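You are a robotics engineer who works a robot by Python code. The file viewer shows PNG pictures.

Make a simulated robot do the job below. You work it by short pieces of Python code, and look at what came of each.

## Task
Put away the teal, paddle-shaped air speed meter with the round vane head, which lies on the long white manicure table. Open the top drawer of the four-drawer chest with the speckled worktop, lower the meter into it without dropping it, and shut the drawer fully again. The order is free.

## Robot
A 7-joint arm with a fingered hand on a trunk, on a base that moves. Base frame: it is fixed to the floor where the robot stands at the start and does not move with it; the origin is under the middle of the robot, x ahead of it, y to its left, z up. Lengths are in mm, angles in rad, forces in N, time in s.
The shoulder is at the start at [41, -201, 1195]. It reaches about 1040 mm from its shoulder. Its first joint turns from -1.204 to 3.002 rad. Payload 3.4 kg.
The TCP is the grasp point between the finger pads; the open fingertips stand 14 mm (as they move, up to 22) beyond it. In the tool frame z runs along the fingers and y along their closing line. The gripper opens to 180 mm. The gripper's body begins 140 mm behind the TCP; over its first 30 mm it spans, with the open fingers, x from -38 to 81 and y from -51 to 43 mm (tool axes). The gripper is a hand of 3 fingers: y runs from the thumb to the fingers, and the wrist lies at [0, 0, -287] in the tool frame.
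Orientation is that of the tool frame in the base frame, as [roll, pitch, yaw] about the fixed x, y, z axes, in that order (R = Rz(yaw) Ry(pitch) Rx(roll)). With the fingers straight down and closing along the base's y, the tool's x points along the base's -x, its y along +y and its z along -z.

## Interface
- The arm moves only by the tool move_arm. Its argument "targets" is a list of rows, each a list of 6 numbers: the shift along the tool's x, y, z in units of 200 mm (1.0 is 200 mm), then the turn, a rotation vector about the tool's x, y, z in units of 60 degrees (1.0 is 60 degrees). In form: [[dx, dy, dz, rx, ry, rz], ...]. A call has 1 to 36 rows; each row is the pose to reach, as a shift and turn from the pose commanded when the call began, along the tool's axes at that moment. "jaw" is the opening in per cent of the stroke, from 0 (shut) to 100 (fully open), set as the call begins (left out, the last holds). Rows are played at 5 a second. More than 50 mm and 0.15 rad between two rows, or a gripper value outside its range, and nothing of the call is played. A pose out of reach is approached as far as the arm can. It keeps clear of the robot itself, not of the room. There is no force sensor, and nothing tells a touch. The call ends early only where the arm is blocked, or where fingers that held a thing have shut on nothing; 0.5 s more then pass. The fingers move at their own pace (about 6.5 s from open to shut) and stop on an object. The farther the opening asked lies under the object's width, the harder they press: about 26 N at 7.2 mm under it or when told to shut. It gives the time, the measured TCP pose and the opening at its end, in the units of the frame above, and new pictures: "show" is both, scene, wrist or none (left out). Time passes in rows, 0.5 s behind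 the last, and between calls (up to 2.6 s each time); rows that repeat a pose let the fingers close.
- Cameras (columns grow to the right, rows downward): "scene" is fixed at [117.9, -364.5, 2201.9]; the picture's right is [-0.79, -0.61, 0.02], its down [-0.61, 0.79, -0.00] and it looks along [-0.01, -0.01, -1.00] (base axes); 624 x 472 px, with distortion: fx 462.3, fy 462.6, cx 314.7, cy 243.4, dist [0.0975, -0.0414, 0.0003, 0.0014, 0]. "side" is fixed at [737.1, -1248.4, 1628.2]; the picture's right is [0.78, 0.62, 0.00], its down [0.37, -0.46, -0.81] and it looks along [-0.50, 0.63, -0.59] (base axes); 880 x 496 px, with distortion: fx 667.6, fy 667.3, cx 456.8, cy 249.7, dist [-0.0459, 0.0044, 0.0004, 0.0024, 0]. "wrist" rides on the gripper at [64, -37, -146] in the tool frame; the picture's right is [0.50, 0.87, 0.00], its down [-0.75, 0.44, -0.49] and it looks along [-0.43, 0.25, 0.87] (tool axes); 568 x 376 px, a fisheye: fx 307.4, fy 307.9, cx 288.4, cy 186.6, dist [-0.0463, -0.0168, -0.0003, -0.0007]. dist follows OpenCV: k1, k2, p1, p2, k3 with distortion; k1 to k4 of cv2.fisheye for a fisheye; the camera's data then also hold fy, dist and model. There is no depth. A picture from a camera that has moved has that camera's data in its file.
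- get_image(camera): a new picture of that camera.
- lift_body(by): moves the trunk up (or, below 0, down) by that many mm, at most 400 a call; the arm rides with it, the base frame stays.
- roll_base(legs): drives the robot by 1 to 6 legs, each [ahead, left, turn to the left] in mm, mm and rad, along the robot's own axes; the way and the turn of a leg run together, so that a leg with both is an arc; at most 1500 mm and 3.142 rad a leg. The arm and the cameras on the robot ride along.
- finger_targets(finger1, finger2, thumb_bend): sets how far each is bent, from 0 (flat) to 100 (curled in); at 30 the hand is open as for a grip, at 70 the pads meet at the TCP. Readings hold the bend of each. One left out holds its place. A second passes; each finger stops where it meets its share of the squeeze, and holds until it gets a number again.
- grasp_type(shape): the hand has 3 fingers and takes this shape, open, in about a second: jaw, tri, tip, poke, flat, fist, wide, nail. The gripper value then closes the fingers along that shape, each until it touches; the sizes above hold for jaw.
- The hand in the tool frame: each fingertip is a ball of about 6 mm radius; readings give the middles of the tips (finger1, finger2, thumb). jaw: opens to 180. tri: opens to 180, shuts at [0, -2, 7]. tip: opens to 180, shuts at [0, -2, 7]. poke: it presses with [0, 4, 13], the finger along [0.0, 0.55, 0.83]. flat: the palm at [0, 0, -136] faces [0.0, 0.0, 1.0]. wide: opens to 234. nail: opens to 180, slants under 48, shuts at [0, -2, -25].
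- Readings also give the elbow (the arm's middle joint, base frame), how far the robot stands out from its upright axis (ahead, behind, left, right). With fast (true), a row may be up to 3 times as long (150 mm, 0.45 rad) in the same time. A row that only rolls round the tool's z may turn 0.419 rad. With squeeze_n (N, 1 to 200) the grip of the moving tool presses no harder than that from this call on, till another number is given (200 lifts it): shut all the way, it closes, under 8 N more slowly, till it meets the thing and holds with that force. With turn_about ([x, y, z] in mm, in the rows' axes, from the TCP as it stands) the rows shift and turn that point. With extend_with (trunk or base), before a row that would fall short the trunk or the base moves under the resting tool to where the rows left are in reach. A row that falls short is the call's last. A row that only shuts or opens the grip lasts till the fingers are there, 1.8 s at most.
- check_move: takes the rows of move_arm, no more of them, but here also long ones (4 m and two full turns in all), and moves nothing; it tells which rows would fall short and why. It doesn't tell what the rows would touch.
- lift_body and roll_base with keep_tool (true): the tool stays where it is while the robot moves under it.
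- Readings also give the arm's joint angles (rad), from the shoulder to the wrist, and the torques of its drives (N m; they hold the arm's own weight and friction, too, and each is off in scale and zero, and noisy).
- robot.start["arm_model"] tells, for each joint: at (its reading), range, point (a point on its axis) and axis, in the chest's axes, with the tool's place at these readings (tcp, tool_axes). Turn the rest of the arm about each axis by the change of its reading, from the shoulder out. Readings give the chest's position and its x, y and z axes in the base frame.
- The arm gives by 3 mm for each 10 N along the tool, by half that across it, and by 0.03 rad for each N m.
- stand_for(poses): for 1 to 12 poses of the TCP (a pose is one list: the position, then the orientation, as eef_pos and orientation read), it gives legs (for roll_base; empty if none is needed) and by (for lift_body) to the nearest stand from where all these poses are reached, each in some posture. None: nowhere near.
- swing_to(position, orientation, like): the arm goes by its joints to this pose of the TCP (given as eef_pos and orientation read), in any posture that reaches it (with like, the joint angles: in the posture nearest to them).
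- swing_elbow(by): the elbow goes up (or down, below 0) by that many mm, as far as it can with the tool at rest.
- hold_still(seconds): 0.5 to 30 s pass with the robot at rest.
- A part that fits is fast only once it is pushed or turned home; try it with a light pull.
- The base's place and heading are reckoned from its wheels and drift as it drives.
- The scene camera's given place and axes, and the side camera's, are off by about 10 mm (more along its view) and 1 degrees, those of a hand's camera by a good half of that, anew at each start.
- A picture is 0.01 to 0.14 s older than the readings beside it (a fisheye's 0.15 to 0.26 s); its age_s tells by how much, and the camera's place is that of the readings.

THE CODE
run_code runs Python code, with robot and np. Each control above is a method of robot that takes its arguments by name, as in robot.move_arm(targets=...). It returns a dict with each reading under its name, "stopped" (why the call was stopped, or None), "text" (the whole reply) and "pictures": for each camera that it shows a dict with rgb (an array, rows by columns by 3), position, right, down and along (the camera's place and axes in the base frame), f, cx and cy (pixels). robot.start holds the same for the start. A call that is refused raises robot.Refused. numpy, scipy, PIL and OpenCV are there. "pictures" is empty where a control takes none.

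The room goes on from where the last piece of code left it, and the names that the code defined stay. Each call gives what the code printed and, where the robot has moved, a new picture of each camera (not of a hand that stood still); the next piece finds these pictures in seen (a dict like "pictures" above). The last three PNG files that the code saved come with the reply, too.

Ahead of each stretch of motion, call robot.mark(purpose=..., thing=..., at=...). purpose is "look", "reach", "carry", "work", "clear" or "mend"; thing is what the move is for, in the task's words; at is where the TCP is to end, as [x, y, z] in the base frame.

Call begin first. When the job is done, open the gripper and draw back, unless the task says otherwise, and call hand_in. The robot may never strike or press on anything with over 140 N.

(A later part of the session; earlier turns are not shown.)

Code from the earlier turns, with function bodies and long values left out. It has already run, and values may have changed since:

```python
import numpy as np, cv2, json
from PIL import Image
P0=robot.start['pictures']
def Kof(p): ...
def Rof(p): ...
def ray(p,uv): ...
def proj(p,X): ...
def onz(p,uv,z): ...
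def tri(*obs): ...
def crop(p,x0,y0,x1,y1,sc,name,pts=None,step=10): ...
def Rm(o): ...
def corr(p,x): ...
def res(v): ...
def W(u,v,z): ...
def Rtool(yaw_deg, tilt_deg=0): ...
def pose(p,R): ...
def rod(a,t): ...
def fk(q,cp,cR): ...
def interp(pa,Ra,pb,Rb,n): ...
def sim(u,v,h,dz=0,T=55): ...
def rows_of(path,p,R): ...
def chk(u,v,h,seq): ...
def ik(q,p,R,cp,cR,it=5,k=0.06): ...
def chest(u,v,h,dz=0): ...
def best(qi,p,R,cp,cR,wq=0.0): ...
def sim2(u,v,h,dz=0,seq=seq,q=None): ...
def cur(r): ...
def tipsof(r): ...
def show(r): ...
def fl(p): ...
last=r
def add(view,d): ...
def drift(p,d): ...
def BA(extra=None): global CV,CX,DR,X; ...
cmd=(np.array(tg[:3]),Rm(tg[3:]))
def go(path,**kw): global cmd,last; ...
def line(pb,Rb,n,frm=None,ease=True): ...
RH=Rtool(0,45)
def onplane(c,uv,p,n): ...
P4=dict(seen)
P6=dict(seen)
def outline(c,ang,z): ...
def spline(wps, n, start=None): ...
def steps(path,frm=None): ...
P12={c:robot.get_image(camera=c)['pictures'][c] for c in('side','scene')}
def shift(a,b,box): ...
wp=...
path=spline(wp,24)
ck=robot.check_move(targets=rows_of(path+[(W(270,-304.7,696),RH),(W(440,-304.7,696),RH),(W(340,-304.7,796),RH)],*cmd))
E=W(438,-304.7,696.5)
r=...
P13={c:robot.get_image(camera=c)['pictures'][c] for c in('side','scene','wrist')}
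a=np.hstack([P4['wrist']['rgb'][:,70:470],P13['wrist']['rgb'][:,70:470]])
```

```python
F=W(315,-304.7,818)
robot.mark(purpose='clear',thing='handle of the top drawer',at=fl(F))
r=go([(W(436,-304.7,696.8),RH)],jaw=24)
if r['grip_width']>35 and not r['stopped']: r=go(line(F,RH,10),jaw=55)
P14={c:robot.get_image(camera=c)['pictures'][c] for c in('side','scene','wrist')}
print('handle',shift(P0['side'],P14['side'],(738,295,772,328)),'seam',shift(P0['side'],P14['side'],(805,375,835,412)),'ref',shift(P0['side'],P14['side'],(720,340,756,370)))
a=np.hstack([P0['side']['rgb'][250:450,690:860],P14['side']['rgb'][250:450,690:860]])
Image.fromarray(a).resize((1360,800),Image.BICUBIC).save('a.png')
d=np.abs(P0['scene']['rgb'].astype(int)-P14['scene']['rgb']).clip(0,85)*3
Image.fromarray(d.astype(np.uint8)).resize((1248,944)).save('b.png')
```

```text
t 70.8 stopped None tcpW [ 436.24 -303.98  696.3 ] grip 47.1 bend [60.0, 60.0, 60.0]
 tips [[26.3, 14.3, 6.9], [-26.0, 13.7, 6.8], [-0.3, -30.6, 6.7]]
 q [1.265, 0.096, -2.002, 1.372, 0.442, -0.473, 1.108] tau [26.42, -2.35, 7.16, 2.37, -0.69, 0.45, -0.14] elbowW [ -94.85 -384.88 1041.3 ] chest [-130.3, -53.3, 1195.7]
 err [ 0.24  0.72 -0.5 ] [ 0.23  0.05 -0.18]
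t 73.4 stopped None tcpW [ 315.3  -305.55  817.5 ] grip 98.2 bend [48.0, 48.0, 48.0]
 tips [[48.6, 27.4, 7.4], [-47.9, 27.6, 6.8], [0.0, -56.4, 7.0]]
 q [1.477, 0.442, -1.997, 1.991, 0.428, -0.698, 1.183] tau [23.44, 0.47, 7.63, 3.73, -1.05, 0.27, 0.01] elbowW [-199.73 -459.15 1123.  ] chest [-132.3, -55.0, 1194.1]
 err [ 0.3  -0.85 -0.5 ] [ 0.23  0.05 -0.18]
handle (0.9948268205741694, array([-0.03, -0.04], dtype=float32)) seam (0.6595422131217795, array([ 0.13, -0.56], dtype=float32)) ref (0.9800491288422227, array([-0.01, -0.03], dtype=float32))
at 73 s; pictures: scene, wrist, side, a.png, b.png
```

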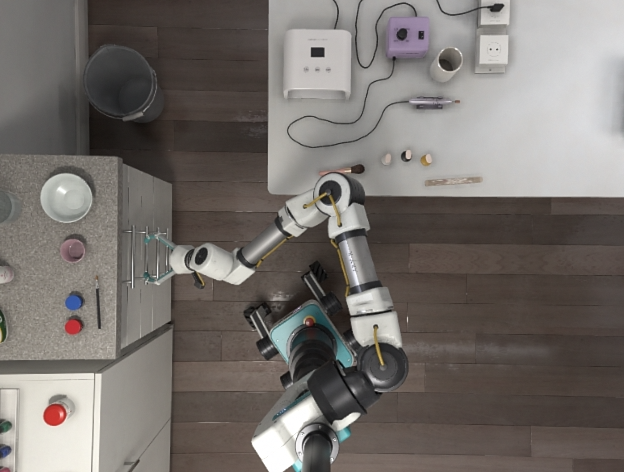

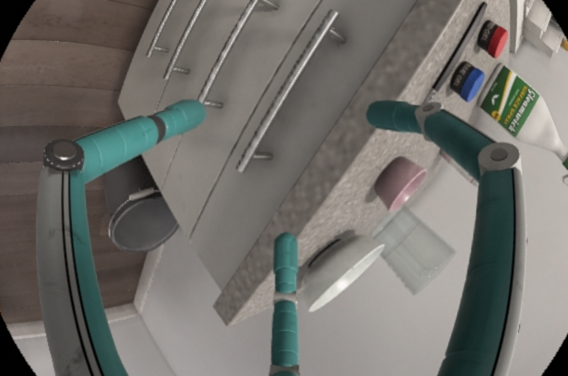

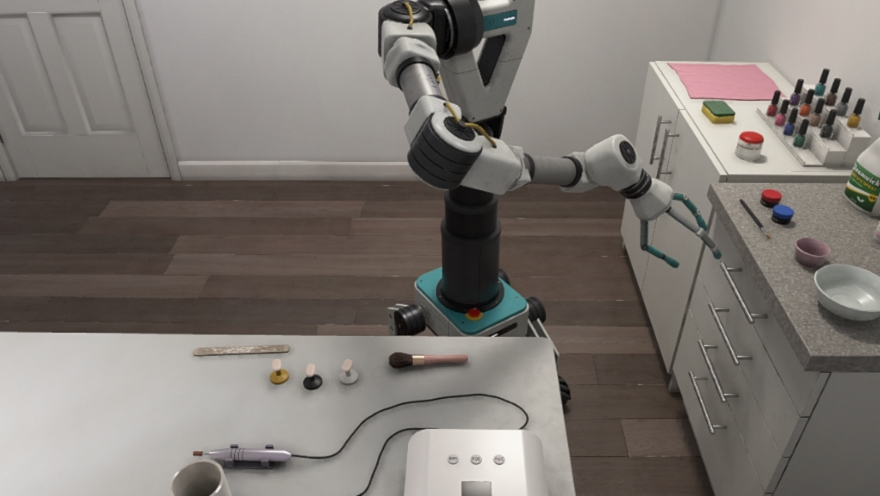

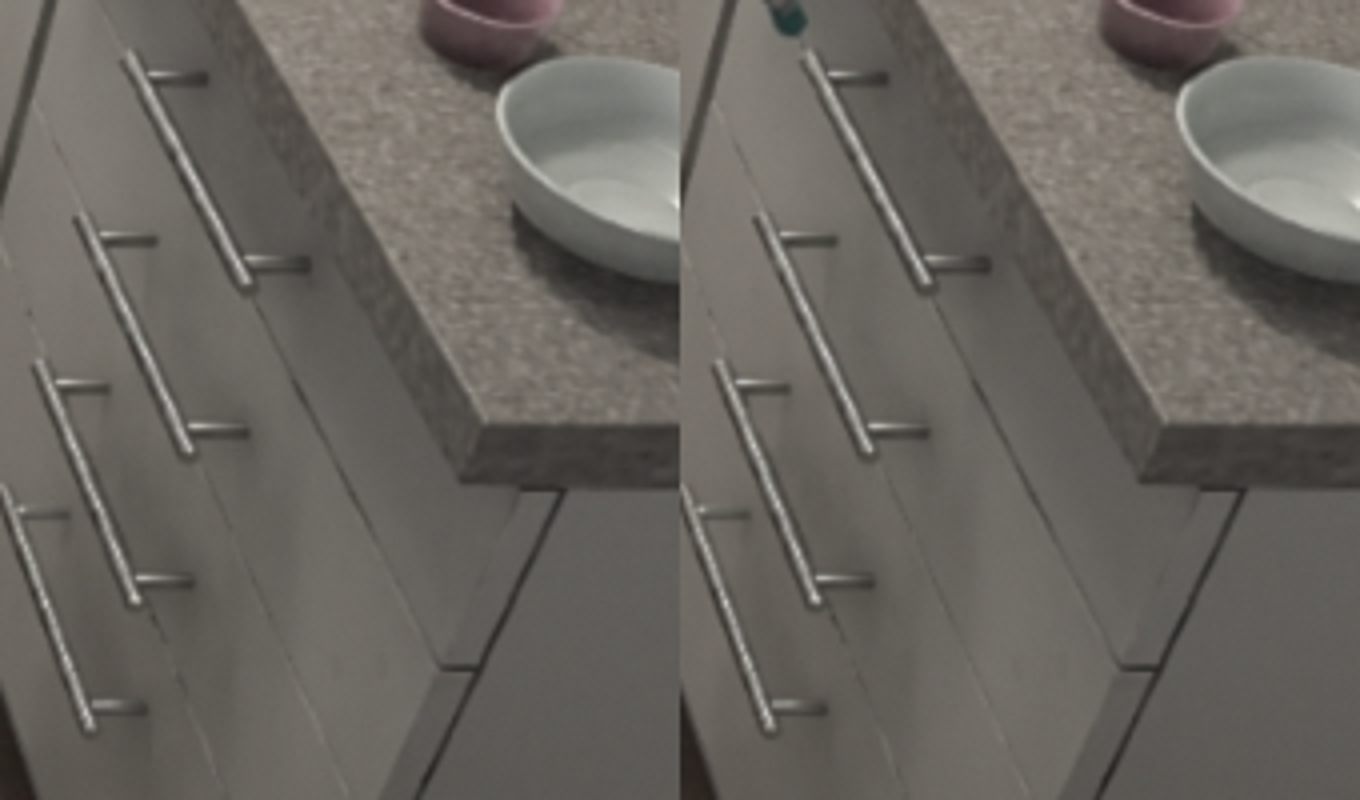

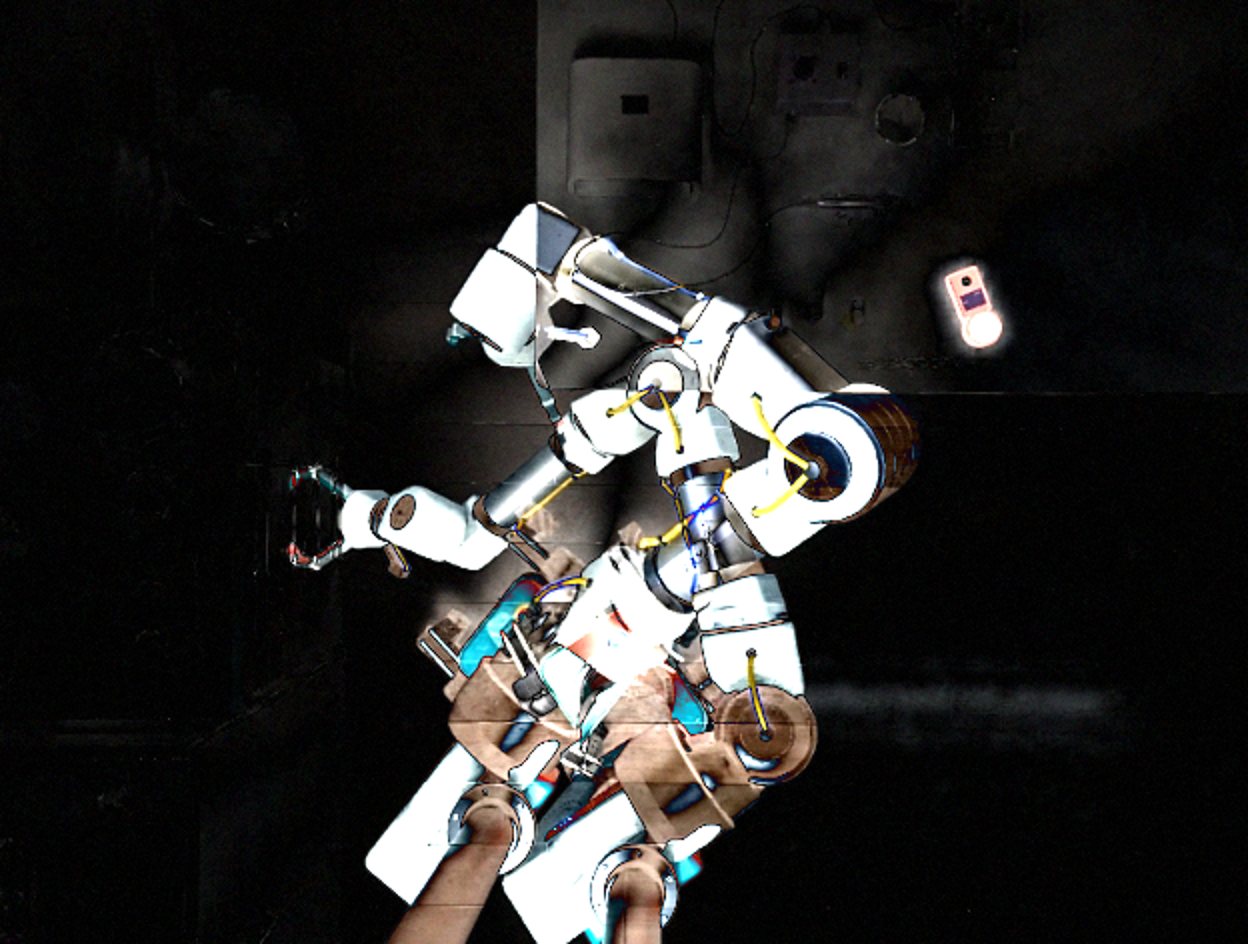

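Request:
hand_in()

```text
Handed in.
```

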